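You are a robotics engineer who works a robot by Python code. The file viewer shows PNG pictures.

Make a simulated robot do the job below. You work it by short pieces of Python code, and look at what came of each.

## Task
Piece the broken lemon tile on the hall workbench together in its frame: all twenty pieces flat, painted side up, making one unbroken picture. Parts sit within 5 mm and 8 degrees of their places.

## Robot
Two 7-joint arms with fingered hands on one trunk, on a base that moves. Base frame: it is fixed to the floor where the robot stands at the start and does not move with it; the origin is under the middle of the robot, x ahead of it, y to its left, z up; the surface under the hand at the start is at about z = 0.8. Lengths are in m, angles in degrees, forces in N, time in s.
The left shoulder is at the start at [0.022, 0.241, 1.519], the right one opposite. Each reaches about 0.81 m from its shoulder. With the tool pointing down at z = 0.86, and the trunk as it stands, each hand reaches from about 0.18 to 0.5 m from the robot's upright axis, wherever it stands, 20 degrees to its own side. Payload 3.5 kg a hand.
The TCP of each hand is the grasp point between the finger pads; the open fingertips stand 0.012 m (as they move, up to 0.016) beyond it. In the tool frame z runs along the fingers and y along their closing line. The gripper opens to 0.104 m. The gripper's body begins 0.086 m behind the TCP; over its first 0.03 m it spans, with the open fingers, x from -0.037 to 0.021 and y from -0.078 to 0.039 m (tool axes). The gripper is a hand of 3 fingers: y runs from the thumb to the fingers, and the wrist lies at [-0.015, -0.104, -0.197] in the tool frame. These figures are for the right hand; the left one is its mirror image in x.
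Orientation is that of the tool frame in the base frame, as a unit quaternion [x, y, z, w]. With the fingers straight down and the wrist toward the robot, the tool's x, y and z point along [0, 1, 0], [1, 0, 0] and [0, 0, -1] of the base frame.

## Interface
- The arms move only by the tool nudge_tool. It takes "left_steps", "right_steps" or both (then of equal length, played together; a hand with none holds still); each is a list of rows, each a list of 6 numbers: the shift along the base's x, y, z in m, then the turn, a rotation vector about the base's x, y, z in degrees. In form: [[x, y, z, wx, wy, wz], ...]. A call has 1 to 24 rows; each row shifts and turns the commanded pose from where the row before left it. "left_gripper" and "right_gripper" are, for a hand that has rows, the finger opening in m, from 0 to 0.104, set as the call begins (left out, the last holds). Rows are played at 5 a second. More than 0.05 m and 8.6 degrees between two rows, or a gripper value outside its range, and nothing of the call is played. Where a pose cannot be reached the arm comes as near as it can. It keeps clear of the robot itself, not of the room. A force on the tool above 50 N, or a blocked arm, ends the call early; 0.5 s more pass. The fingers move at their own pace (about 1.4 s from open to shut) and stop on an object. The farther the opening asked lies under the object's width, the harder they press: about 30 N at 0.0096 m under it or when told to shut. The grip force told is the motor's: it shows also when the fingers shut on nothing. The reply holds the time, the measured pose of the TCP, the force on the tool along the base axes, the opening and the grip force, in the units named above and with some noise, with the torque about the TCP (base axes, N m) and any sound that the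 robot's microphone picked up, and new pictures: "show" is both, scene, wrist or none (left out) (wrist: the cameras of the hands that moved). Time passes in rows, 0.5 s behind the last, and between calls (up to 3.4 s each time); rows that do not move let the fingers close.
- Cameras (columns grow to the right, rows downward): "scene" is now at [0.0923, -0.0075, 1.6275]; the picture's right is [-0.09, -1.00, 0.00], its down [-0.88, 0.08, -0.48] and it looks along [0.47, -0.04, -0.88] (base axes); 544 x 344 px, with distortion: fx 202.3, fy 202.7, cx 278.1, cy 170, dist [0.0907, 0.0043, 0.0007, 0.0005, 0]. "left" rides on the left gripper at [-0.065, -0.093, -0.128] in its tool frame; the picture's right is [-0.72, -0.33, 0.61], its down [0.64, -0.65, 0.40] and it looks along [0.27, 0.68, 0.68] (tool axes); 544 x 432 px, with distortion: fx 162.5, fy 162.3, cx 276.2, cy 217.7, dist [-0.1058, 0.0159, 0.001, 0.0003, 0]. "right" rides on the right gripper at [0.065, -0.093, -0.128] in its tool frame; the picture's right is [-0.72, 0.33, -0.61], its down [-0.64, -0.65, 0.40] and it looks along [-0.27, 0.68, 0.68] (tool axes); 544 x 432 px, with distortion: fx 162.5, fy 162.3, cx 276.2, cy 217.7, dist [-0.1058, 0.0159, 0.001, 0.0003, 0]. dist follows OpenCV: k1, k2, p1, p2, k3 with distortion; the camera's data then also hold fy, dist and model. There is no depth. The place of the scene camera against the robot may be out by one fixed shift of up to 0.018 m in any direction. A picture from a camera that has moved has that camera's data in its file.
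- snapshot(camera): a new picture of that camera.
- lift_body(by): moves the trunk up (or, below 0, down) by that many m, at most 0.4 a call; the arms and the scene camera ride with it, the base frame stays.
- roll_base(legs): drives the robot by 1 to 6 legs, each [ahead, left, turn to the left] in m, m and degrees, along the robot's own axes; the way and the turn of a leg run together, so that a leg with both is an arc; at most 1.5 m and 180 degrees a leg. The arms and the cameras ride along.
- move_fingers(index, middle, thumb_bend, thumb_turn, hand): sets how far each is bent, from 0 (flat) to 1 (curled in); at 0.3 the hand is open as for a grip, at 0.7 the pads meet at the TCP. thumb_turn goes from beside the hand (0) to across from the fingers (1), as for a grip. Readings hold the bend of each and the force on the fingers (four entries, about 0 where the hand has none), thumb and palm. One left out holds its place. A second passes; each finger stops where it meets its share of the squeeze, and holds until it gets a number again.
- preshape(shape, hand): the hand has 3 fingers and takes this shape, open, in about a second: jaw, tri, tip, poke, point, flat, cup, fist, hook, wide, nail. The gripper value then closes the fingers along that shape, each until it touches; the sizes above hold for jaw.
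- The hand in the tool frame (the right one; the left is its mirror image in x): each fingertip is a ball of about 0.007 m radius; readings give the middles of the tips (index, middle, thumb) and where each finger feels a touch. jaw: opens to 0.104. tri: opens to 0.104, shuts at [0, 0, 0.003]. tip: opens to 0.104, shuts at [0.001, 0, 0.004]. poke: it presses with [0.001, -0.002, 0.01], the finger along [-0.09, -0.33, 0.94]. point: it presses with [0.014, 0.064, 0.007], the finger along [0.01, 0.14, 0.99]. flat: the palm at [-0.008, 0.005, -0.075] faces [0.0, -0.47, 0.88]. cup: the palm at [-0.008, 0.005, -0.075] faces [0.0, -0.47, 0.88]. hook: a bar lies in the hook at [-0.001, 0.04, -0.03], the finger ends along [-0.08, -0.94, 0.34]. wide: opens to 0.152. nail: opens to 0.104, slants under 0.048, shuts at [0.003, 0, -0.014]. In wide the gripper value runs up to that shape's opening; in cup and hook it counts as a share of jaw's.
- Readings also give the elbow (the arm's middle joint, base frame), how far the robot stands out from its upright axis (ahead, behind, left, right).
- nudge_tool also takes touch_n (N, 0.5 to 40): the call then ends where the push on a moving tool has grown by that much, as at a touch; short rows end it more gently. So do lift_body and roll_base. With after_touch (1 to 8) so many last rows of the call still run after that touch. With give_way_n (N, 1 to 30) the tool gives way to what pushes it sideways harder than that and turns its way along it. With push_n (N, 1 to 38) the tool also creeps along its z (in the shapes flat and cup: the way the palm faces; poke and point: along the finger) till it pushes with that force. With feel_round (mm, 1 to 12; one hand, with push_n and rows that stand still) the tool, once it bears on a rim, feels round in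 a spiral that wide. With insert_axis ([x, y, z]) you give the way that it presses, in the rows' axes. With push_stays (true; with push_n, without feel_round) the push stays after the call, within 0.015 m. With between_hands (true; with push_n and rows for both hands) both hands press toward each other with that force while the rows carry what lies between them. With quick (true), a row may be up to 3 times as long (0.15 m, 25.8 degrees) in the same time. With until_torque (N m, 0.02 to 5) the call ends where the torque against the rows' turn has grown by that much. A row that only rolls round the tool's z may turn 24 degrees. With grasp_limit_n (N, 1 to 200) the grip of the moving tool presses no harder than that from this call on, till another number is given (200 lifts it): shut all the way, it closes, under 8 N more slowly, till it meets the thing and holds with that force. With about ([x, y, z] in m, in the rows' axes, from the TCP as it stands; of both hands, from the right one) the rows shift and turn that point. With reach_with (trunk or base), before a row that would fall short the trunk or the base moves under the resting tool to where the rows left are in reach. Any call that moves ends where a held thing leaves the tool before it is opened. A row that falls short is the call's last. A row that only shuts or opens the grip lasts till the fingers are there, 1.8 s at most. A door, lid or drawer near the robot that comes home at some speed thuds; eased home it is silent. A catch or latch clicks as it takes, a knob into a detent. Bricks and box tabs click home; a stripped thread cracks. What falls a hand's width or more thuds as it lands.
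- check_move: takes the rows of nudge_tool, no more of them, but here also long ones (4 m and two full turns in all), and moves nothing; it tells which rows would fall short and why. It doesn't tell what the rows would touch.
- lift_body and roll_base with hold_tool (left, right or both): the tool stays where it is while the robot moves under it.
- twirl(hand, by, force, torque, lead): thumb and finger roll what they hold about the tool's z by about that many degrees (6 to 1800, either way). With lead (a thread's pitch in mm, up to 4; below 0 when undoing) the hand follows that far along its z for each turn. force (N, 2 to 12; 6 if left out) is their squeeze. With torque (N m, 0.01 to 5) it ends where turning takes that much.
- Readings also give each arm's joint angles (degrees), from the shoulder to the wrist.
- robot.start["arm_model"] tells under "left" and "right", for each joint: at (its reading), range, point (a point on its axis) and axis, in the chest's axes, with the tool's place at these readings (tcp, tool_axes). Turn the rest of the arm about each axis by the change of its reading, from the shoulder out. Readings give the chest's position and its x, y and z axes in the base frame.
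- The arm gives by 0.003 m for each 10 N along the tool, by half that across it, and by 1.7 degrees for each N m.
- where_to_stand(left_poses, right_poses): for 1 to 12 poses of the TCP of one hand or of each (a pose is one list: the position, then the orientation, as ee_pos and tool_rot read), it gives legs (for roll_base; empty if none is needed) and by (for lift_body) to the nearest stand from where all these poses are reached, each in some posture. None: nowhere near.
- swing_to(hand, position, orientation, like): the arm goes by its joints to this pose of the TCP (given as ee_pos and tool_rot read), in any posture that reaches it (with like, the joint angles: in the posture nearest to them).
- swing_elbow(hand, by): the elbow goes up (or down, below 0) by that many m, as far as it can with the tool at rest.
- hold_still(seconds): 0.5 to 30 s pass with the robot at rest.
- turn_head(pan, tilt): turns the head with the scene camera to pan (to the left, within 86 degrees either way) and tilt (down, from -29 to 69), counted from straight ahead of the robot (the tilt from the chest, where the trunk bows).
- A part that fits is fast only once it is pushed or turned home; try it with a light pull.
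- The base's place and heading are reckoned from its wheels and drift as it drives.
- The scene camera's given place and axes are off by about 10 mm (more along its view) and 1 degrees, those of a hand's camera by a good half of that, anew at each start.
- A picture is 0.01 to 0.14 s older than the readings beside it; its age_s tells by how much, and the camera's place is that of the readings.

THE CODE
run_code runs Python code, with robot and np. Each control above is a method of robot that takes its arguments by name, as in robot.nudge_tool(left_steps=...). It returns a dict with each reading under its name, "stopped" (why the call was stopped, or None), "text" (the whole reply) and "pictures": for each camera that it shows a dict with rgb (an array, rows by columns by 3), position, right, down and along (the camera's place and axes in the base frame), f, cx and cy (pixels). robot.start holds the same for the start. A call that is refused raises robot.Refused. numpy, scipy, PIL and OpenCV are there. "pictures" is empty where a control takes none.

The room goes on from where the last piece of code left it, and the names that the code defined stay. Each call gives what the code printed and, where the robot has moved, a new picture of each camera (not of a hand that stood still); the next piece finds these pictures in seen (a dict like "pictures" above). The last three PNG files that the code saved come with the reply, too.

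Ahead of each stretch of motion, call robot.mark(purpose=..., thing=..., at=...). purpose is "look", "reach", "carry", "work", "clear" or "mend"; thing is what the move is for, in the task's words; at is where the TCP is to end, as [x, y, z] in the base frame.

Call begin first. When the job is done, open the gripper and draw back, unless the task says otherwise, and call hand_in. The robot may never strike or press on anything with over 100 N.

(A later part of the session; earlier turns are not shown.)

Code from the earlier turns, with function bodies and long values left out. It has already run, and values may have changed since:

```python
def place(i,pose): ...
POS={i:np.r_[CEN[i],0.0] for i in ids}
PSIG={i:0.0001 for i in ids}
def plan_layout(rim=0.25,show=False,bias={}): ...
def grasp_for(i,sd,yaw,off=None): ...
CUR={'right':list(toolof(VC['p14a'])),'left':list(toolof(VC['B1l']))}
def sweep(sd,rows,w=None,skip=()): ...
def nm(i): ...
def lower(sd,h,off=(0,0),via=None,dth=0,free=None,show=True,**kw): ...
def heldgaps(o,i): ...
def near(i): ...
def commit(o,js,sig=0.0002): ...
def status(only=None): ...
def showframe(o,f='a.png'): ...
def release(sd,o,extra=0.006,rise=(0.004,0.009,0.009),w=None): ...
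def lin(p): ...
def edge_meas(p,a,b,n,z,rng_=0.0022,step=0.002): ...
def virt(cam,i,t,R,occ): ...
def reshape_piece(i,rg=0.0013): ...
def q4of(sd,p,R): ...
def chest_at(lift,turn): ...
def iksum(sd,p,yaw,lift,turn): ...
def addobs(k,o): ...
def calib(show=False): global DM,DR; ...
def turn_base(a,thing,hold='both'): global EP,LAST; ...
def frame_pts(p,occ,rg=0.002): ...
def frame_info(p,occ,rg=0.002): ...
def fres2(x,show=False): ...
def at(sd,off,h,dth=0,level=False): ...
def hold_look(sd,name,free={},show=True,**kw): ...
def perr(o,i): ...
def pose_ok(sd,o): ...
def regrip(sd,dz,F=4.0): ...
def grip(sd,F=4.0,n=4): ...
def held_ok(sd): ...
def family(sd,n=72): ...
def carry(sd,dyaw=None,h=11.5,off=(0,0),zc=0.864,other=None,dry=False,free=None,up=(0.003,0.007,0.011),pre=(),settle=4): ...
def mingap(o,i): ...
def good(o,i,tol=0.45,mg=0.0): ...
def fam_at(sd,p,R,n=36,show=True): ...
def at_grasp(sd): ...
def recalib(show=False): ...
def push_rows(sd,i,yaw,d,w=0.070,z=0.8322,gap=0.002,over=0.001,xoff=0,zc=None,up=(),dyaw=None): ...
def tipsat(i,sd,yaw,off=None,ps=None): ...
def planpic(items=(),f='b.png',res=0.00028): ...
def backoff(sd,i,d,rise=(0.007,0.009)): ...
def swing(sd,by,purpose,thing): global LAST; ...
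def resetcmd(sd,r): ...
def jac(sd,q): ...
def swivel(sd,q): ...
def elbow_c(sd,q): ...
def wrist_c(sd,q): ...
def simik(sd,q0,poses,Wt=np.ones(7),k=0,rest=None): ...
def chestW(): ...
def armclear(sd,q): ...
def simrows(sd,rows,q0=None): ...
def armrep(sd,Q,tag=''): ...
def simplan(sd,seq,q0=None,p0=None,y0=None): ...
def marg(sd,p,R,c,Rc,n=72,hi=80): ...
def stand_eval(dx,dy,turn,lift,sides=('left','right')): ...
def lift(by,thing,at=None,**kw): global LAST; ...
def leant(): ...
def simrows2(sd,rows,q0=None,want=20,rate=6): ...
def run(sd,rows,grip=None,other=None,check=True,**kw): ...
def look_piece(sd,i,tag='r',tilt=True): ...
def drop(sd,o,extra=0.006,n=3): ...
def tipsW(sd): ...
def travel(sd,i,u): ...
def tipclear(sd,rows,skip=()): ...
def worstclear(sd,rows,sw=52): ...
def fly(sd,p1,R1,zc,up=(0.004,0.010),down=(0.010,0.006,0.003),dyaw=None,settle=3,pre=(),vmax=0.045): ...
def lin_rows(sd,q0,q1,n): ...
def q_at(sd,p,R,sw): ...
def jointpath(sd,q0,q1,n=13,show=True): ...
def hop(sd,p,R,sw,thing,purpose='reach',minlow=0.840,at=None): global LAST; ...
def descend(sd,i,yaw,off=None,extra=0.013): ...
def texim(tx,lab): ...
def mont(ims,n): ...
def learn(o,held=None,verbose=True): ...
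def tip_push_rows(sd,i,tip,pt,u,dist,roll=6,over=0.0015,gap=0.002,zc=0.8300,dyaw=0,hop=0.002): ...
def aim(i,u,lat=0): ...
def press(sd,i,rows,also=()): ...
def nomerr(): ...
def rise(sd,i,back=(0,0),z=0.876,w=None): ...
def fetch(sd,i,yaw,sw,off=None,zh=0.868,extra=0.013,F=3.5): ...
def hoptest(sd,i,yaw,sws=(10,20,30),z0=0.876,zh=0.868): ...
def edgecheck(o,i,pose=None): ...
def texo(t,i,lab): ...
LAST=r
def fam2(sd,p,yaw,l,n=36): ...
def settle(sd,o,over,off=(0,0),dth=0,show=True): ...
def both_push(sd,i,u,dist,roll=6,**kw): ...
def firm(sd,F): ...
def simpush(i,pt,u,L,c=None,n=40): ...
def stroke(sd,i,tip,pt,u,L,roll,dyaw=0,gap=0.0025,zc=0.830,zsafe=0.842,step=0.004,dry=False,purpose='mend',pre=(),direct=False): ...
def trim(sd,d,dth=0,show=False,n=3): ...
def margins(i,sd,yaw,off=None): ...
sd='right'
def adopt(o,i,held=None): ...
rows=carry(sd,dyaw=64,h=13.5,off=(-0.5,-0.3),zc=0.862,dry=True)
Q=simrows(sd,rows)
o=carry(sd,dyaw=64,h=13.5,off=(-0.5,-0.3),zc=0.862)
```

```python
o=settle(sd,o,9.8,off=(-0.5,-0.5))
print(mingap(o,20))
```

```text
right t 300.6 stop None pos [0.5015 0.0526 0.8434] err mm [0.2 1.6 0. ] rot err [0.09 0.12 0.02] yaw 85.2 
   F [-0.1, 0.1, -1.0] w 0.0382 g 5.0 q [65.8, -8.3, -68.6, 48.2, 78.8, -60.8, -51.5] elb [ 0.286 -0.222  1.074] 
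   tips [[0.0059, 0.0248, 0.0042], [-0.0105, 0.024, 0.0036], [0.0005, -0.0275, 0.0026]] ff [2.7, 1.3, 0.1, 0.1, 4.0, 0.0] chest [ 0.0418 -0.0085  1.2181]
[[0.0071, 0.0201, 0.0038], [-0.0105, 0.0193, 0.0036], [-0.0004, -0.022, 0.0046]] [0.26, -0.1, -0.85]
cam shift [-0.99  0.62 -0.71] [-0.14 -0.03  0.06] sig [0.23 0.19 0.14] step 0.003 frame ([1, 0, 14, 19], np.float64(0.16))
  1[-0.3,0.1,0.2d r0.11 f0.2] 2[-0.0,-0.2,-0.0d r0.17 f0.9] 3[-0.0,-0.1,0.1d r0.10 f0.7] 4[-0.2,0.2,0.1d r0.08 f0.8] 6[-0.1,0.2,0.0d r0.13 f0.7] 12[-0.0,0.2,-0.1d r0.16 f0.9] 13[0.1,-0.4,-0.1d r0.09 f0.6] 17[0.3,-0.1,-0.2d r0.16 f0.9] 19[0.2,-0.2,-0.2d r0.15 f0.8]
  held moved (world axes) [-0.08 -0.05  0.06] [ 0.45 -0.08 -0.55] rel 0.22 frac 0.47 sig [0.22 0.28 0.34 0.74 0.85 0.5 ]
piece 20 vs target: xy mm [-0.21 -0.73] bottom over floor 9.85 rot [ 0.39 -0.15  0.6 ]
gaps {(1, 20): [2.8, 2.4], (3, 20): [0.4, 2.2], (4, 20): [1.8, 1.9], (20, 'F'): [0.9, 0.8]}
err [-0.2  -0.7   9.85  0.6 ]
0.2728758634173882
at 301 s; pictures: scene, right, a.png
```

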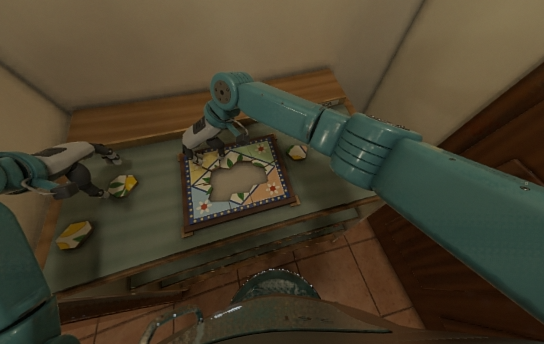

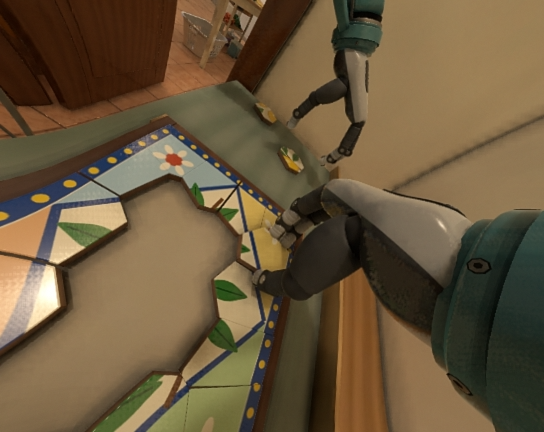

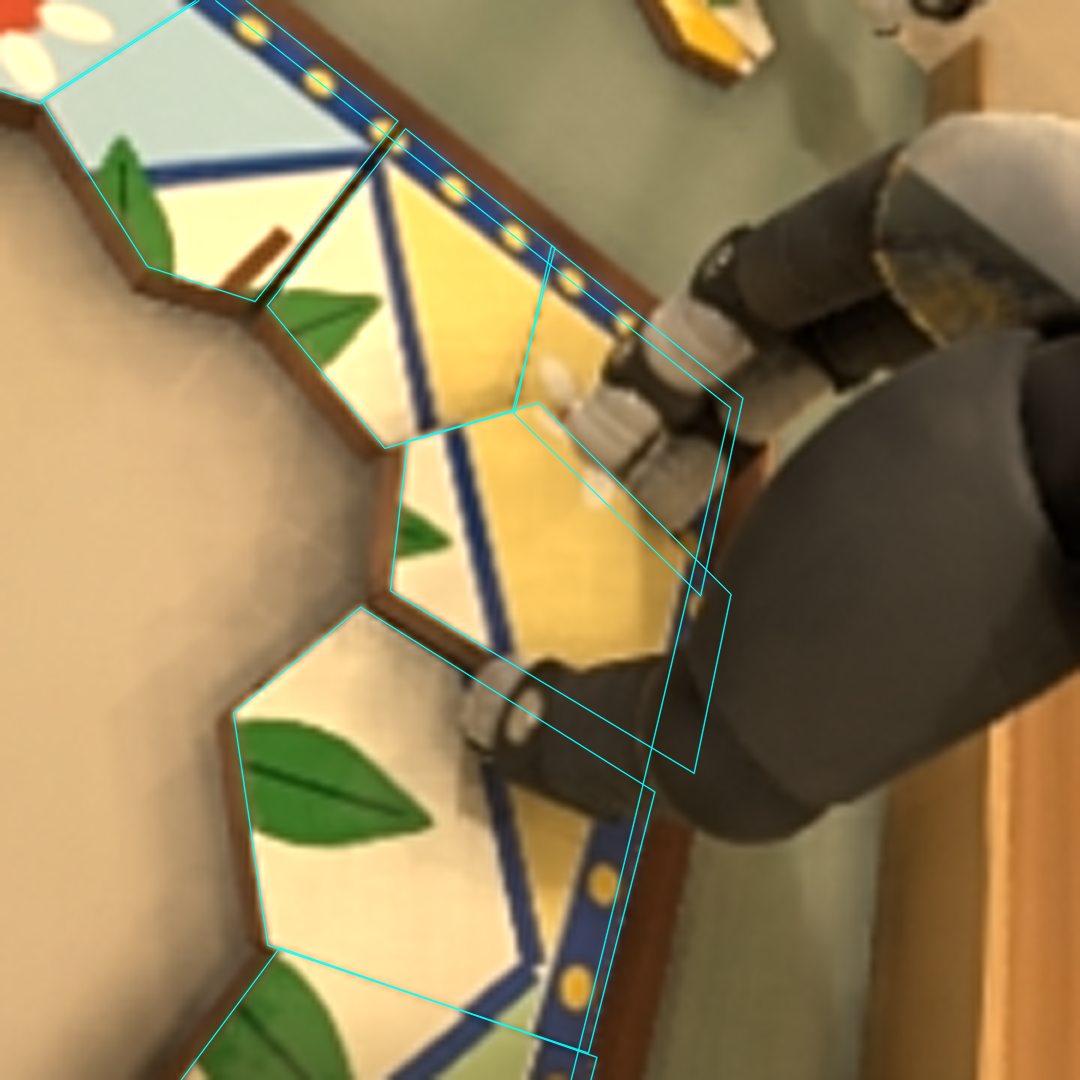

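```python
o=trim(sd,(-0.4,0.6,-0.9),-0.6,show=False)
print(perr(o,20),mingap(o,20))
```

```text
right t 301.7 stop None pos [0.5011 0.0529 0.8429] err mm [0.3 1.2 0.4] rot err [0.09 0.12 0.05] yaw 84.7 
   F [0.2, -0.2, -1.0] w 0.0382 g 4.1 q [66.8, -7.6, -71.5, 48.9, 81.1, -59.3, -50.2] elb [ 0.288 -0.227  1.076] 
   tips [[0.0059, 0.0248, 0.0042], [-0.0105, 0.024, 0.0036], [0.0005, -0.0275, 0.0026]] ff [2.7, 1.3, 0.1, 0.1, 4.0, 0.0] chest [ 0.0419 -0.0084  1.2176]
[[0.007, 0.0205, 0.0047], [-0.0117, 0.0189, 0.0037], [-0.0003, -0.023, 0.004]] [0.0, 0.11, -0.69]
cam shift [-0.93  0.26 -0.57] [-0.07 -0.08  0.14] sig [0.23 0.19 0.14] step 0.002 frame ([1, 0, 13, 19], np.float64(0.12))
  1[-0.3,0.1,0.2d r0.11 f0.2] 2[-0.1,-0.2,-0.0d r0.17 f0.9] 3[-0.0,-0.1,0.1d r0.10 f0.7] 4[-0.2,0.1,0.1d r0.08 f0.7] 6[-0.1,0.3,-0.1d r0.13 f0.7] 12[-0.0,0.2,-0.1d r0.16 f0.9] 13[0.1,-0.4,-0.1d r0.09 f0.5] 17[0.3,-0.0,-0.2d r0.16 f0.9] 19[0.2,-0.2,-0.2d r0.15 f0.8]
  held moved (world axes) [-0.09 -0.04  0.06] [ 0.39 -0.1  -0.55] rel 0.22 frac 0.47 sig [0.22 0.28 0.34 0.75 0.86 0.51]
piece 20 vs target: xy mm [-0.61 -0.43] bottom over floor 9.30 rot [ 0.3  -0.15  0.08]
gaps {(1, 20): [2.9, 1.9], (3, 20): [0.9, 2.2], (4, 20): [1.3, 1.2], (20, 'F'): [1.1, 1.4]}
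[-0.601  -0.4084  9.2995  0.0831] 0.8071786745471579
at 302 s; pictures: scene
```

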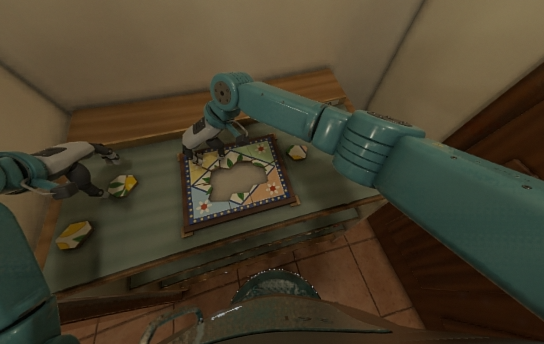

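```python
o=drop(sd,o)
p0,R0=CUR[sd];print(np.round(np.array(LAST[sd+'_fingertips'])@R0.T+p0,4));print(np.round(place(20,POS[20]),4))
for tip,u in ((0,(1,0.25)),(1,(1,0.25)),(2,(1,0.25)),(2,(1,0))):
    rows=tip_push_rows(sd,20,tip,aim(20,u),np.array(u)/np.linalg.norm(u),0.0012,roll=6,hop=0.003)
    print('tip',tip,aim(20,u));tipclear(sd,rows)
```

```text
right t 303.3 stop None pos [0.501  0.053  0.8431] err mm [0.2 1.3 0.6] rot err [0.09 0.12 0.05] yaw 84.7 
   F [0.3, -0.1, 0.2] w 0.0467 g 0.0 q [66.8, -7.6, -71.5, 48.9, 81.1, -59.3, -50.2] elb [ 0.288 -0.227  1.076] 
   tips [[0.007, 0.0311, 0.0043], [-0.0109, 0.0313, 0.0044], [-0.0003, -0.0321, 0.0037]] ff [0.0, 0.0, 0.0, 0.0, 0.0, 0.0] chest [ 0.0419 -0.0085  1.2176]
None
20 [0.4971 0.0503 0.8288] [-0.58 -0.74 63.13] sig [0.47 0.68 1.01 0.56 0.66 0.25]
cam shift [-0.91  0.27 -0.48] [-0.06 -0.07  0.16] sig [0.22 0.2  0.14] step 0.002 frame ([2, 0, 13, 19], np.float64(0.12))
  1[-0.4,0.1,0.1d r0.13 f0.2] 2[-0.1,-0.1,0.0d r0.17 f0.9] 3[-0.1,-0.0,0.0d r0.09 f0.6] 4[-0.3,0.2,0.0d r0.08 f0.8] 6[-0.2,0.3,-0.0d r0.13 f0.7] 12[-0.1,0.2,-0.1d r0.16 f0.9] 13[0.1,-0.3,-0.0d r0.09 f0.5] 17[0.3,-0.1,-0.1d r0.16 f0.9] 19[0.2,-0.2,-0.2d r0.15 f0.8] 20[-1.3,0.3,-0.1d r0.11 f0.6]
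shift [-1.31  0.27 -0.07]
gaps {(1, 20): [2.9, 2.0], (3, 20): [1.1, 2.4], (4, 20): [0.3, 0.1], (20, 'F'): [2.4, 2.7]}
[[0.494  0.0835 0.8372]
 [0.5119 0.082  0.8372]
 [0.4952 0.0199 0.8376]]
[[0.4787 0.0756]
 [0.5308 0.0649]
 [0.5308 0.0294]
 [0.4679 0.03  ]
 [0.4601 0.0533]]
tip 0 [0.4641 0.0417]
0 [0.8402 0.8402 0.8406] ['1:4.1', '1:4.1', '3:4.5']
1 [0.8402 0.8402 0.8419] ['20:4.1', '20:4.1', '3:5.8']
2 [0.8402 0.8402 0.8432] ['20:4.1', '20:4.1', '3:7.5']
3 [0.8372 0.8372 0.8415] ['20:4.9', '20:1.1', '2:16.9']
4 [0.8324 0.8323 0.8384] ['20:2.4', '20:-3.8', '3:15.5']
5 [0.83   0.8299 0.837 ] ['20:1.9', '20:-6.2', '3:14.9']
7 [0.83   0.8299 0.837 ] ['20:-0.4', '20:-6.2', '3:12.8']
8 [0.83   0.8299 0.837 ] ['20:-2.7', '20:-6.2', '3:10.9']
tip 1 [0.4641 0.0417]
0 [0.8402 0.8402 0.8406] ['1:4.1', '1:4.1', '3:4.5']
1 [0.8402 0.8402 0.8416] ['20:4.1', '1:4.1', '3:5.5']
2 [0.8402 0.8402 0.8425] ['4:4.1', '20:4.1', '3:6.4']
3 [0.8402 0.8402 0.8435] ['4:7.3', '20:4.1', '3:17.3']
4 [0.8372 0.8372 0.8415] ['4:15.4', '20:4.9', '3:29.1']
5 [0.8324 0.8324 0.8384] ['4:14.2', '20:2.4', '3:28.1']
6 [0.8301 0.83   0.837 ] ['4:14.0', '20:1.9', '3:27.7']
8 [0.8301 0.83   0.837 ] ['4:12.7', '20:-0.4', '3:25.5']
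9 [0.8301 0.83   0.837 ] ['4:11.5', '20:-2.7', '3:23.4']
tip 2 [0.4641 0.0417]
0 [0.8402 0.8402 0.8406] ['1:4.1', '1:4.1', '3:4.5']
1 [0.8415 0.8415 0.8406] ['1:5.4', '1:5.4', '3:4.5']
2 [0.8429 0.8428 0.8406] ['4:6.8', '1:6.7', '20:4.5']
3 [0.8412 0.8411 0.8376] ['4:5.1', '4:5.0', '20:5.2']
4 [0.8378 0.8378 0.8325] ['4:1.7', '4:1.7', '20:2.5']
5 [0.8363 0.8362 0.83  ] ['4:0.2', '4:0.1', '20:1.9']
7 [0.8363 0.8362 0.83  ] ['4:0.2', '4:0.1', '20:-0.4']
8 [0.8363 0.8362 0.83  ] ['4:0.2', '1:0.1', '20:-2.7']
tip 2 [0.461  0.0499]
0 [0.8402 0.8402 0.8406] ['1:4.1', '1:4.1', '3:4.5']
1 [0.8415 0.8415 0.8406] ['1:5.4', '1:5.4', '3:4.5']
2 [0.8429 0.8428 0.8406] ['4:6.8', '1:6.7', '20:4.5']
3 [0.8412 0.8411 0.8376] ['4:5.1', '4:5.0', '4:4.6']
4 [0.8378 0.8378 0.8325] ['4:1.7', '4:1.7', '4:1.7']
5 [0.8363 0.8362 0.83  ] ['4:0.2', '4:0.1', '4:1.1']
7 [0.8363 0.8362 0.83  ] ['4:0.2', '4:0.1', '20:-0.4']
8 [0.8363 0.8362 0.83  ] ['4:0.2', '4:0.1', '20:-2.6']
at 303 s; pictures: scene, right, a.png
```

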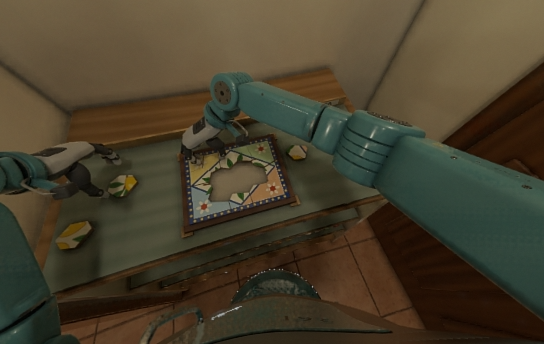

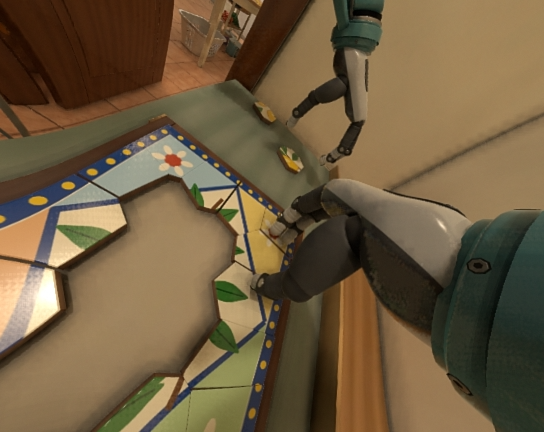

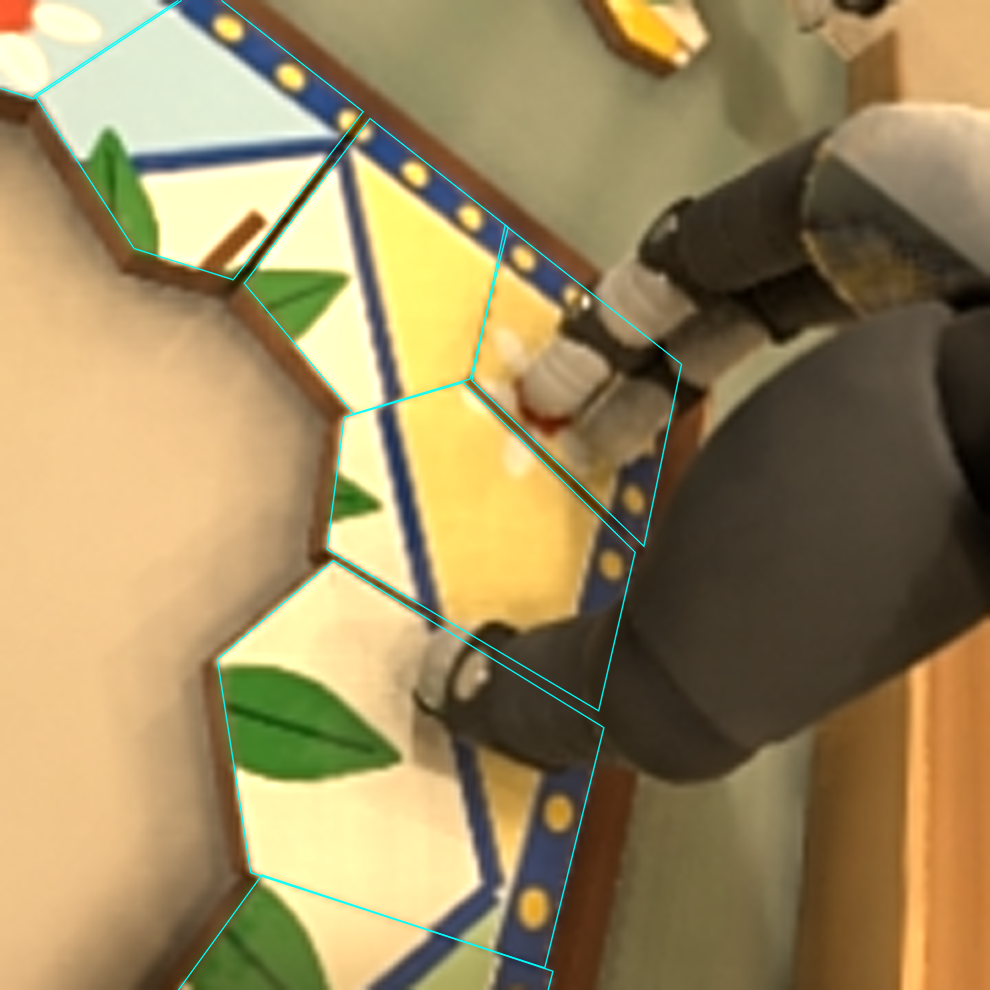

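```python
u=np.array((1,0.25));u/=np.linalg.norm(u)
rows=tip_push_rows(sd,20,1,aim(20,u),u,0.0026,roll=6,hop=0.003)
o=press(sd,20,rows,also=[1,3,4,2])
print(margins(16,'right',111,-0.0025));print(margins(16,'right',-12))
hoptest(sd,16,111,sws=(28,40,55),z0=0.876,zh=0.87)
hoptest(sd,16,-12,sws=(20,28,40),z0=0.876,zh=0.87)
```

```text
arm: wall 306 mm, bench 153 mm, joint margin 16 (j2), |j6|min 60, end elbow [ 0.28  -0.289  1.062] sw 67
  arm: wall 299 mm, bench 153 mm, joint margin 16 (j2), |j6|min 55, end elbow [ 0.29  -0.294  1.084] sw 77
right t 305.8 stop None pos [0.4495 0.0117 0.8389] err mm [-1.   0.4  0.4] rot err [ 0.14  0.21 -0.29] yaw 84.3 
   F [-1.6, -0.6, 0.3] w 0.0465 g 0.0 q [68.8, 5.3, -82.4, 73.3, 78.2, -58.9, -32.3] elb [ 0.286 -0.293  1.078] 
   tips [[0.007, 0.0311, 0.0043], [-0.0109, 0.0313, 0.0044], [-0.0003, -0.0321, 0.0037]] ff [0.1, 1.5, 0.0, 0.1, 0.1, 0.0] chest [ 0.0408 -0.0089  1.2181]
[None, [-0.0161, 0.0348, 0.006], None] [-1.17, -0.33, 0.17]
cam shift [-1.77  0.12 -0.45] [-0.05  0.01  0.13] sig [0.17 0.16 0.1 ] step 0.002 frame ([11, 0, 25, 4], np.float64(0.1))
  2[-0.2,0.0,0.0d r0.16 f0.7] 4[-0.2,0.1,0.2d r0.16 f0.3] 5[0.1,-0.0,0.1d r0.14 f0.7] 6[-0.2,0.3,0.1d r0.14 f0.7] 8[0.0,-0.1,0.0d r0.17 f0.9] 10[0.2,-0.1,-0.1d r0.12 f0.8] 11[-0.2,-0.1,0.4d r0.09 f0.8] 12[-0.1,0.2,-0.1d r0.15 f0.9] 13[-0.0,-0.1,-0.0d r0.09 f0.8] 14[0.1,-0.1,0.0d r0.08 f0.7] 17[0.2,0.0,-0.2d r0.15 f0.9] 19[0.1,0.0,-0.1d r0.13 f0.9]
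shift [0. 0. 0.]
gaps {(1, 20): [2.9, 2.0], (3, 20): [1.1, 2.4], (4, 20): [0.5, 0.2], (20, 'F'): [2.4, 2.7]}
gaps {(1, 20): [2.9, 2.0], (1, 4): [0.6, -0.6], (3, 20): [1.1, 2.4], (2, 3): [-0.3, -0.0], (2, 13): [-0.1, 1.1], (2, 11): [-0.2, -0.1], (4, 20): [0.5, 0.2], (4, 6): [1.6, 1.7], (1, 'L'): [-0.1, -0.3], (1, 'F'): [0.6, 0.4], (3, 'F'): [0.6, 1.6], (2, 'F'): [-0.3, 0.7], (4, 'L'): [-0.2, -0.3]}
piece 16 r yaw 111 off -2.5 w 57 angs [5, 5, 5] dy -1.3 to nearest corner [8.2, 13.5, 3.6]
piece 16 r yaw -12 off -1.0 w 48 angs [-9, -9, -7] dy 2.5 to nearest corner [6.3, 18.1, 9.1]
  arm: wall 282 mm, bench 127 mm, joint margin 8 (j6), |j6|min 62, end elbow [ 0.247 -0.325  1.03 ] sw 27
   sw 28 [  54.    9.  -27.   62.   65. -107.  -91.] low 0.858 high 0.894 xmax 0.491
  arm: wall 258 mm, bench 142 mm, joint margin 14 (j6), |j6|min 62, end elbow [ 0.25  -0.349  1.045] sw 40
   sw 40 [  57.   15.  -39.   62.   76. -101.  -89.] low 0.858 high 0.884 xmax 0.482
  arm: wall 236 mm, bench 165 mm, joint margin 22 (j6), |j6|min 62, end elbow [ 0.255 -0.371  1.068] sw 55
   sw 55 [ 63.  20. -53.  62.  89. -93. -88.] low 0.856 high 0.878 xmax 0.474
  arm: wall 306 mm, bench 76 mm, joint margin 23 (j6), |j6|min 62, end elbow [ 0.138 -0.296  0.94 ] sw 20
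   sw 20 [ 26.   8. -30. 110.  -4. -92.  33.] low 0.858 high 0.881 xmax 0.476
  arm: wall 285 mm, bench 79 mm, joint margin 23 (j6), |j6|min 62, end elbow [ 0.146 -0.322  0.95 ] sw 27
   sw 28 [ 30.  13. -35. 110.   1. -92.  39.] low 0.855 high 0.878 xmax 0.470
  arm: wall 246 mm, bench 92 mm, joint margin 24 (j6), |j6|min 62, end elbow [ 0.163 -0.361  0.973] sw 40
   sw 40 [ 36.  20. -45. 110.   7. -91.  49.] low 0.842 high 0.878 xmax 0.466
at 306 s; pictures: scene, right, a.png
```

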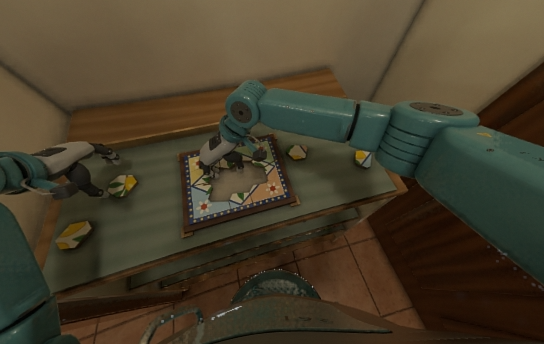

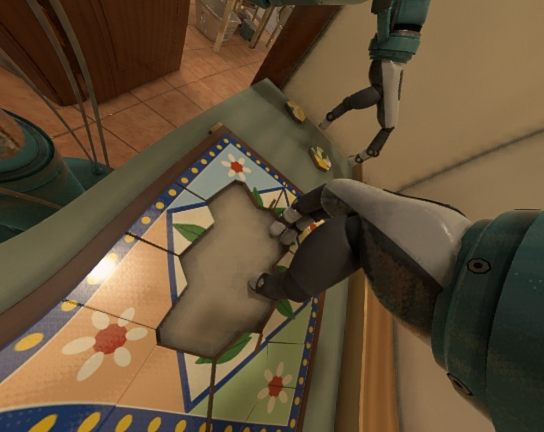

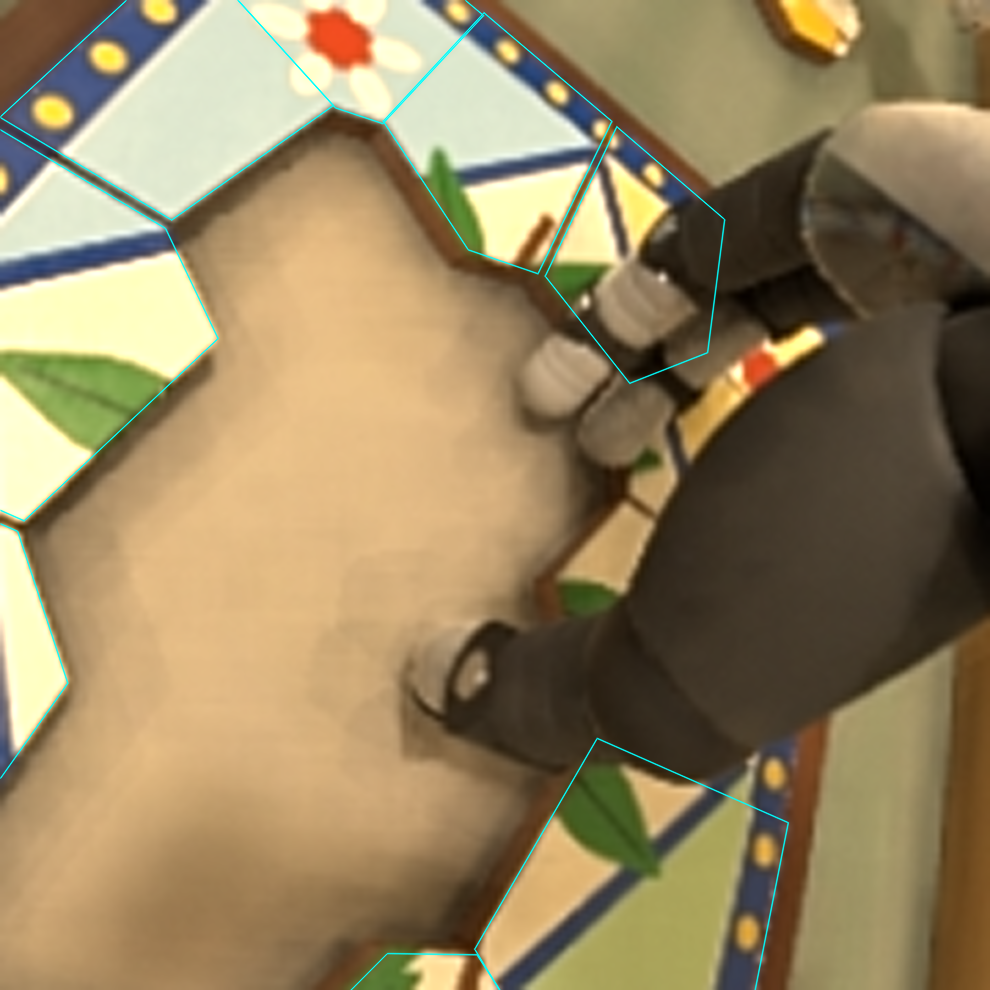

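```python
POS[20]=POS[20]+np.array([0.0026,0.0006,0]);PSIG[20]=0.001
g=grasp_for(16,'right',111,-0.0025)
o=rise(sd,20,(-0.003,-0.001),z=0.876,w=g['w']+0.013)
print(20 in o['P'],PSIG[20])
```

```text
right t 307.1 stop None pos [0.4482 0.0096 0.8771] err mm [ 0.6 -0.7  0.2] rot err [ 0.14  0.21 -0.41] yaw 84.2 
   F [0.3, -1.5, -0.3] w 0.0708 g 0.2 q [72.7, 6.7, -81.9, 78.0, 79.8, -61.4, -28.2] elb [ 0.292 -0.3    1.099] 
   tips [[0.0061, 0.0425, 0.0039], [-0.0108, 0.0452, 0.004], [0.0003, -0.0435, 0.0029]] ff [0.0, 0.1, 0.1, 0.0, 0.0, 0.0] chest [ 0.0404 -0.0087  1.2178]
cam shift [-0.46  0.13 -1.04] [ 0.01 -0.09  0.03] sig [0.21 0.2  0.11] step 0.003 frame ([5, 11, 27, 12], np.float64(0.14))
  2[-0.2,0.0,-0.0d r0.16 f0.4] 3[-0.0,0.1,-0.3d r0.07 f0.2] 4[-1.7,-0.7,-0.6d r0.14 f0.4] 5[0.1,0.0,0.1d r0.15 f0.9] 6[-0.1,0.4,-0.0d r0.13 f0.7] 8[0.1,-0.1,-0.0d r0.15 f0.9] 10[0.1,-0.0,-0.2d r0.12 f0.9] 11[-0.2,-0.1,0.4d r0.07 f0.9] 12[-0.1,0.4,-0.1d r0.15 f0.8] 13[-0.0,-0.1,-0.1d r0.09 f0.8] 14[0.1,-0.2,0.0d r0.07 f0.9] 17[0.3,0.1,-0.2d r0.16 f0.8] 19[0.2,-0.0,-0.1d r0.13 f0.9] 20[-0.0,0.2,0.2d r0.13 f0.4]
gaps {(1, 20): [1.5, 0.8], (3, 20): [1.6, 3.5], (4, 20): [2.7, 2.8], (20, 'F'): [-0.1, 0.1]}
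True 0.0002
at 307 s; pictures: scene, right
```

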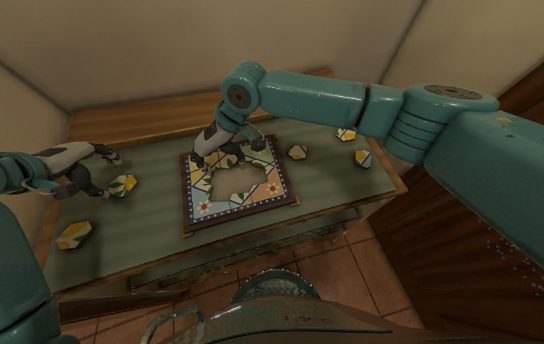

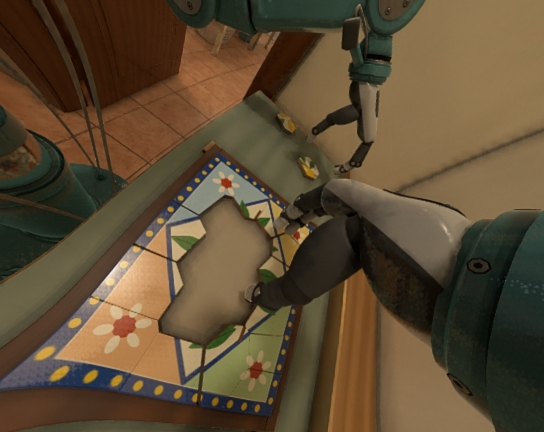

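```python
status([4,6,1,20,3]);print(nomerr())
showframe(o)
```

```text
gaps {(1, 20): [1.5, 0.8], (1, 4): [2.5, 0.8], (3, 20): [1.6, 3.5], (2, 3): [-0.1, -0.1], (6, 12): [-0.2, -0.2], (4, 20): [2.7, 2.8], (4, 6): [-0.3, 0.3], (1, 'L'): [-0.1, -0.3], (1, 'F'): [0.6, 0.4], (20, 'F'): [-0.1, 0.1], (3, 'F'): [0.5, 1.8], (6, 'L'): [-0.2, -0.3], (4, 'L'): [0.3, 0.6]}
{1: [0.2, 1.4, 0.5], 2: [0.5, -1.0, -1.3], 3: [-0.2, -1.4, -2.0], 4: [-1.9, 0.7, -1.0], 5: [-1.2, -1.2, 0.2], 6: [-1.5, 0.9, -0.0], 8: [-1.1, -1.8, 0.5], 10: [-1.8, -1.5, 0.2], 11: [1.6, -1.2, -0.6], 12: [-1.1, 0.5, 0.1], 13: [1.1, -0.8, -0.4], 14: [0.9, -1.4, 0.6], 17: [-1.5, 1.1, 0.2], 19: [-1.5, -0.4, 0.4], 20: [0.9, 0.5, -0.4]}
None
at 307 s; pictures: a.png
```

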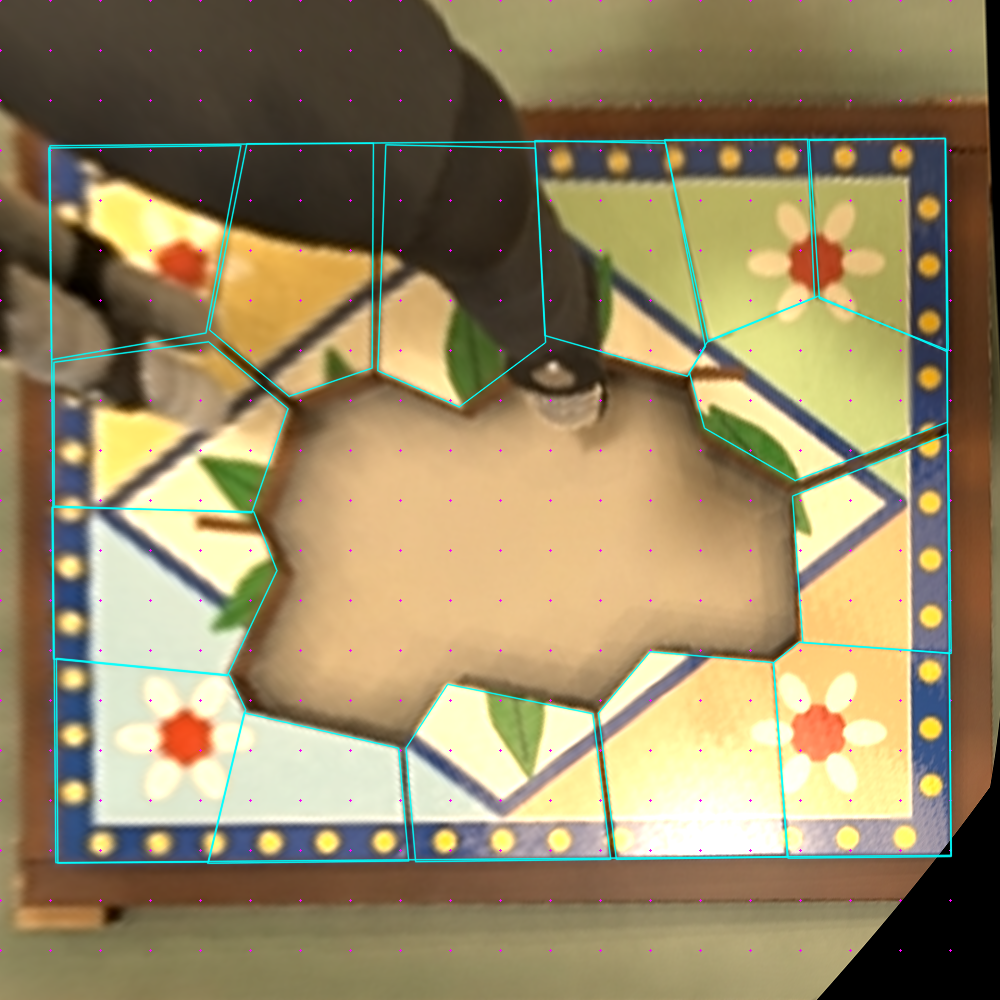

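```python
plan_layout(rim=0.1,show=True)
o=fetch(sd,16,111,48,off=-0.0025,zh=0.87,extra=0.013,F=4.5)
```

```text
planned gaps min 0.06 mean 1.08 max 3.41
{(3, 7): [0.7, 1.1], (3, 15): [0.1, 0.8], (2, 15): [1.0, 1.8], (11, 15): [0.8, 1.5], (11, 16): [3.4, 2.3], (10, 16): [1.1, 0.3], (5, 16): [0.9, 1.0], (8, 9): [0.8, 0.6], (8, 16): [1.2, 1.1], (17, 18): [1.5, 1.4], (12, 18): [0.9, 0.8], (6, 18): [1.3, 0.9], (6, 7): [0.9, 2.3], (4, 7): [0.6, 1.0], (18, 19): [0.8, 1.2], (7, 20): [1.7, 1.9], (7, 18): [0.8, 1.3], (7, 9): [0.6, 1.2], (7, 15): [1.3, 1.1], (9, 19): [0.7, 1.0], (9, 18): [0.9, 1.0], (9, 15): [0.9, 0.6], (9, 16): [1.0, 1.2], (15, 16): [0.4, 0.5]}
  arm: wall 245 mm, bench 152 mm, joint margin 18 (j6), |j6|min 61, end elbow [ 0.251 -0.362  1.055] sw 48
lowest tip 0.8578
right t 308.8 stop None pos [ 0.4689 -0.2007  0.8707] err mm [-0.3 -0.8  0.5] rot err [-0.09  0.01 -0.02] yaw 111.3 
   F [0.4, 0.5, 0.6] w 0.0697 g 0.1 q [59.3, 17.6, -44.9, 63.2, 81.7, -97.5, -88.3] elb [ 0.25  -0.36   1.053] 
   tips [[0.0061, 0.0425, 0.0039], [-0.0096, 0.0424, 0.0037], [0.0003, -0.0435, 0.0029]] ff [0.0, 0.0, 0.0, 0.0, 0.0, 0.0] chest [ 0.0405 -0.0086  1.2174]
cam shift [-0.49 -0.08 -0.03] [-0.02  0.01 -0.06] sig [0.51 0.46 0.51] step 0.003 frame ([0, 0, 25, 0], np.float64(0.14))
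  5[0.1,0.1,0.0d r0.18 f0.8] 8[-0.0,-0.1,0.1d r0.18 f0.8] 10[0.0,0.0,-0.0d r0.18 f0.6] 16[0.2,-0.5,0.1d r0.11 f0.9]
clear mm {16: (4.6, 2)} rows 8
  arm: wall 249 mm, bench 133 mm, joint margin 19 (j6), |j6|min 93, end elbow [ 0.248 -0.349  1.043] sw 47
  arm: wall 245 mm, bench 133 mm, joint margin 20 (j6), |j6|min 92, end elbow [ 0.249 -0.353  1.047] sw 50
right t 310.6 stop None pos [ 0.4694 -0.2005  0.8258] err mm [-0.6 -0.5  0.7] rot err [-0.1   0.22  0.16] yaw 111.4 
   F [0.3, 0.8, -0.2] w 0.0697 g 0.1 q [57.7, 15.1, -46.2, 55.0, 79.7, -93.7, -94.9] elb [ 0.248 -0.346  1.042] 
   tips [[0.0061, 0.0425, 0.0039], [-0.0096, 0.0424, 0.0037], [0.0003, -0.0435, 0.0029]] ff [0.0, 0.0, 0.1, 0.0, 0.1, 0.0] chest [ 0.0405 -0.0086  1.2174]
cam shift [-0.54 -0.53 -0.52] [-0.06  0.05  0.08] sig [0.52 0.53 0.57] step 0.000 frame ([0, 0, 13, 0], np.float64(0.12))
  5[0.0,0.0,-0.1d r0.27 f0.8] 8[0.0,-0.0,0.0d r0.29 f0.7] 10[-0.0,-0.0,0.1d r0.22 f0.6] 16[-0.0,0.1,-0.2d r0.27 f0.8]
tool error mm [-0.37 -0.51 -0.24] [-0.07  0.38  0.07] None
right t 312.4 stop None pos [ 0.4695 -0.2007  0.826 ] err mm [-0.5 -0.7  0.9] rot err [-0.2   0.09  0.16] yaw 111.4 
   F [0.5, -0.7, 0.8] w 0.0527 g 4.7 q [57.7, 15.2, -46.2, 55.0, 79.7, -93.7, -94.9] elb [ 0.248 -0.346  1.042] 
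   tips [[0.0061, 0.0322, 0.0046], [-0.0114, 0.0343, 0.0034], [-0.0001, -0.0354, 0.0029]] ff [2.0, 2.1, 0.0, 0.0, 4.1, 0.0] chest [ 0.0405 -0.0087  1.2174]
[[0.0048, 0.0269, 0.004], [-0.0121, 0.0294, 0.0042], [-0.001, -0.0286, 0.0024]]
cam shift [-0.59 -0.5  -0.44] [-0.08  0.05  0.07] sig [0.54 0.61 0.58] step 0.000 frame ([0, 0, 15, 0], np.float64(0.14))
  5[0.0,0.0,-0.1d r0.27 f0.8] 8[0.0,-0.0,0.0d r0.29 f0.7] 10[-0.0,0.0,0.1d r0.25 f0.6] 16[0.5,-1.0,-0.1d r0.27 f0.6]
in hand [-3.12  2.59  2.21] tool [ 0.4658 -0.2008  0.8237]
True
edges out of outline, mm ['8:-0.12(13) turn -0.1', '9:-0.05(10) turn 0.0']
at 312 s; pictures: scene, right, a.png
```

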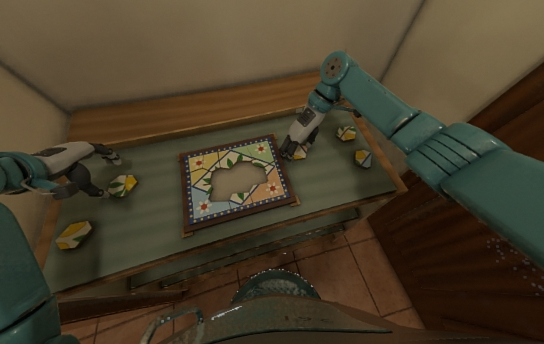

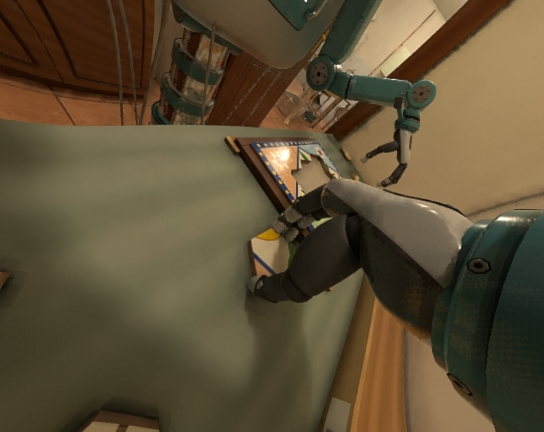

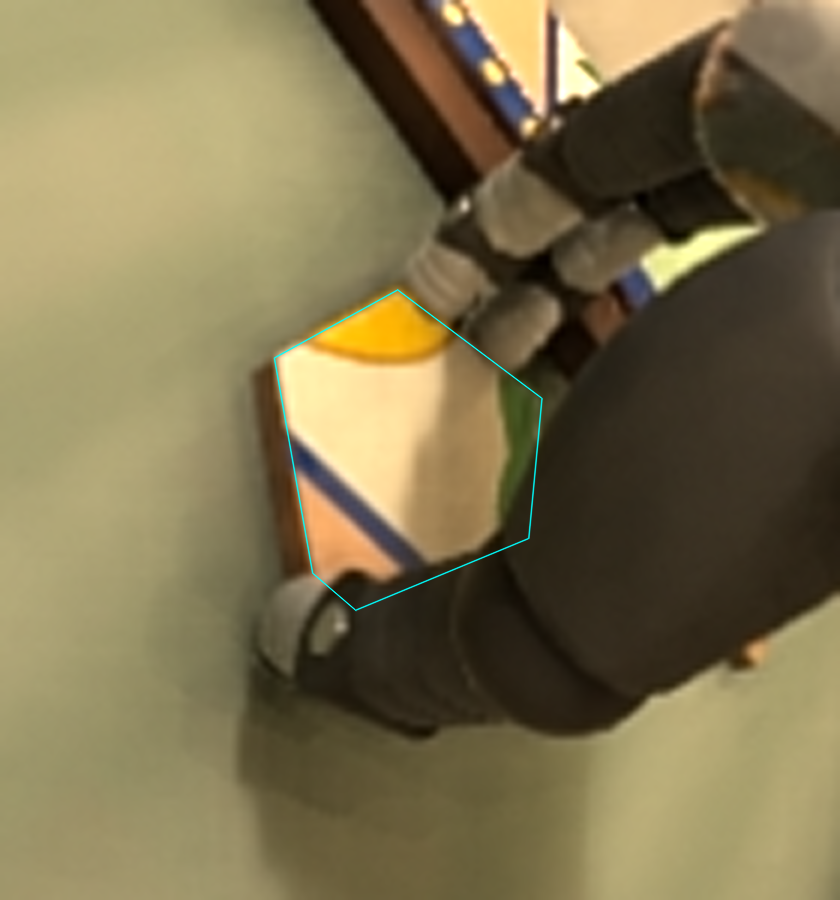

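```python
o=carry(sd,dyaw=-67,h=13.5,off=(0.9,0.8),zc=0.862)
```

```text
clear mm {5: (3.5, 14), 8: (3.5, 14), 10: (3.5, 14), 11: (3.5, 14)} rows 19
  arm: wall 233 mm, bench 81 mm, joint margin 19 (j6), |j6|min 75, end elbow [ 0.157 -0.331  0.957] sw 36
  arm: wall 229 mm, bench 84 mm, joint margin 20 (j6), |j6|min 74, end elbow [ 0.16  -0.336  0.961] sw 38
right t 316.2 stop None pos [ 0.4184 -0.0638  0.8472] err mm [ 0.4 -0.6  0.7] rot err [-0.15 -0.01 -0.07] yaw 44.9 
   F [-0.8, 0.5, -0.6] w 0.0527 g 4.1 q [32.5, 14.1, -46.9, 107.6, 30.7, -75.9, -0.2] elb [ 0.156 -0.325  0.955] 
   tips [[0.0061, 0.0322, 0.0046], [-0.0114, 0.0343, 0.0034], [-0.0001, -0.0354, 0.0029]] ff [2.0, 2.0, 0.0, 0.0, 3.9, 0.1] chest [ 0.0405 -0.0087  1.2174]
[[0.0053, 0.0266, 0.004], [-0.0119, 0.0288, 0.0035], [-0.0002, -0.0293, 0.0033]]
cam shift [-0.87  0.2  -0.53] [-0.11 -0.07  0.04] sig [0.19 0.21 0.17] step 0.000 frame ([0, 13, 0, 3], np.float64(0.11))
  1[0.1,-0.0,0.0d r0.20 f0.8] 3[-0.1,0.1,-0.1d r0.06 f0.3] 4[-0.1,-0.2,-0.1d r0.14 f0.8] 5[-0.1,-0.1,0.1d r0.20 f0.9] 6[-0.1,0.2,-0.1d r0.14 f0.7] 8[0.0,-0.1,0.1d r0.10 f0.9] 10[-0.0,-0.1,0.1d r0.18 f0.2] 12[-0.0,0.2,-0.1d r0.14 f0.8] 17[0.2,-0.0,-0.2d r0.15 f0.8] 19[0.1,-0.0,-0.1d r0.13 f0.9] 20[-0.0,0.1,0.2d r0.10 f0.8]
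  held moved (world axes) [-0.18 -0.09 -0.18] [-0.75  0.02  0.04] rel 0.21 frac 0.59 sig [0.28 0.16 0.32 0.86 0.66 0.64]
piece 16 vs target: xy mm [2.12 1.18] bottom over floor 13.53 rot [-1.09 -0.09 -0.02]
gaps {(11, 16): [2.1, 1.0], (10, 16): [2.0, 1.2], (5, 16): [3.3, 3.4], (8, 16): [3.2, 3.1]}
err [ 2.13  1.08 13.53 -0.02]
at 316 s; pictures: scene, right, a.png
```

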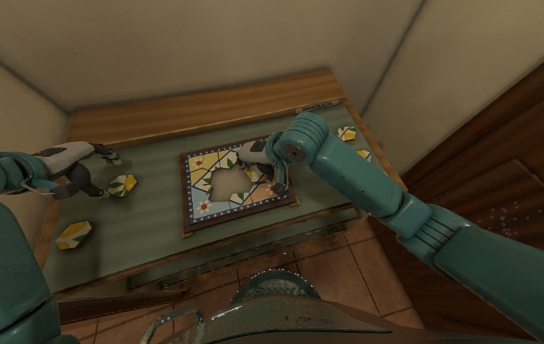

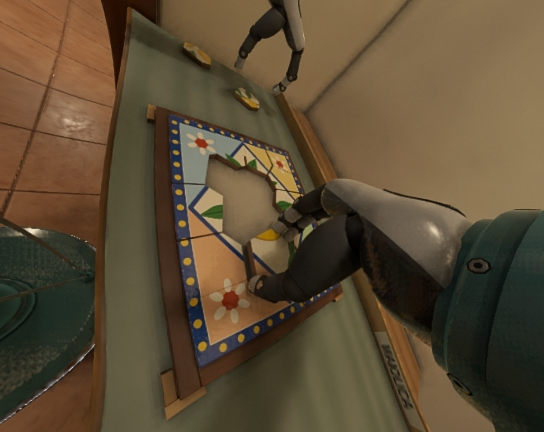

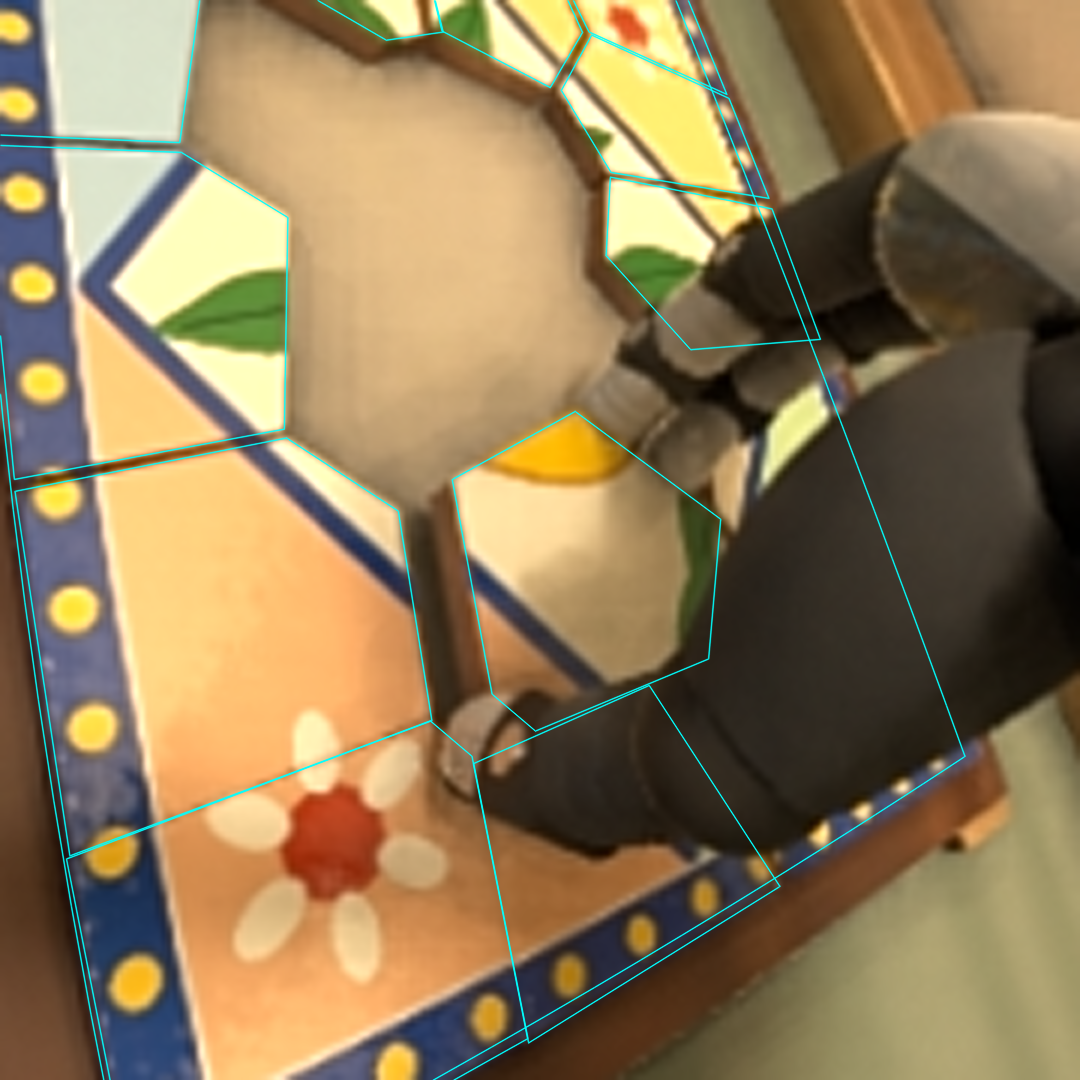

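```python
o=settle(sd,o,'piece',off=(1.1,0.9))
print(mingap(o,16))
```

```text
right t 317.3 stop None pos [ 0.417  -0.063   0.8423] err mm [ 0.   0.3 -0.2] rot err [-0.15  0.25  0.02] yaw 45.0 
   F [0.6, -0.6, 0.7] w 0.0527 g 4.7 q [32.0, 14.2, -47.1, 107.3, 30.4, -75.2, -0.3] elb [ 0.154 -0.323  0.954] 
   tips [[0.0061, 0.0322, 0.0046], [-0.0114, 0.0343, 0.0034], [-0.0001, -0.0354, 0.0029]] ff [1.9, 2.0, 0.0, 0.0, 4.1, 0.0] chest [ 0.0405 -0.0087  1.2174]
[[0.0048, 0.0279, 0.0043], [-0.0115, 0.0283, 0.0035], [-0.0014, -0.0291, 0.0037]] [-0.07, -0.01, -0.45]
cam shift [-0.74  0.17 -0.83] [-0.17 -0.05  0.08] sig [0.19 0.21 0.17] step 0.000 frame ([0, 14, 0, 3], np.float64(0.14))
  1[0.1,-0.0,-0.0d r0.21 f0.8] 3[-0.0,0.0,-0.0d r0.07 f0.3] 4[-0.1,-0.2,-0.1d r0.14 f0.8] 5[-0.0,-0.1,0.1d r0.19 f0.8] 6[-0.1,0.2,-0.1d r0.14 f0.7] 8[0.0,-0.0,0.1d r0.09 f0.9] 10[-0.0,-0.1,0.0d r0.18 f0.2] 12[-0.0,0.2,-0.1d r0.14 f0.8] 17[0.2,-0.0,-0.1d r0.15 f0.8] 19[0.1,-0.0,-0.1d r0.13 f0.9] 20[-0.0,0.1,0.1d r0.11 f0.8]
  held moved (world axes) [-0.17 -0.09 -0.18] [-0.7   0.02  0.03] rel 0.21 frac 0.59 sig [0.28 0.16 0.32 0.87 0.66 0.64]
piece 16 vs target: xy mm [0.94 1.43] bottom over floor 9.27 rot [-1.06 -0.08 -0.03]
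gaps {(11, 16): [3.2, 2.1], (10, 16): [2.3, 1.5], (5, 16): [2.6, 2.6], (8, 16): [2.1, 1.9]}
err [ 0.95  1.34  9.27 -0.03]
1.5630162874474527
at 317 s; pictures: scene, right, a.png
```

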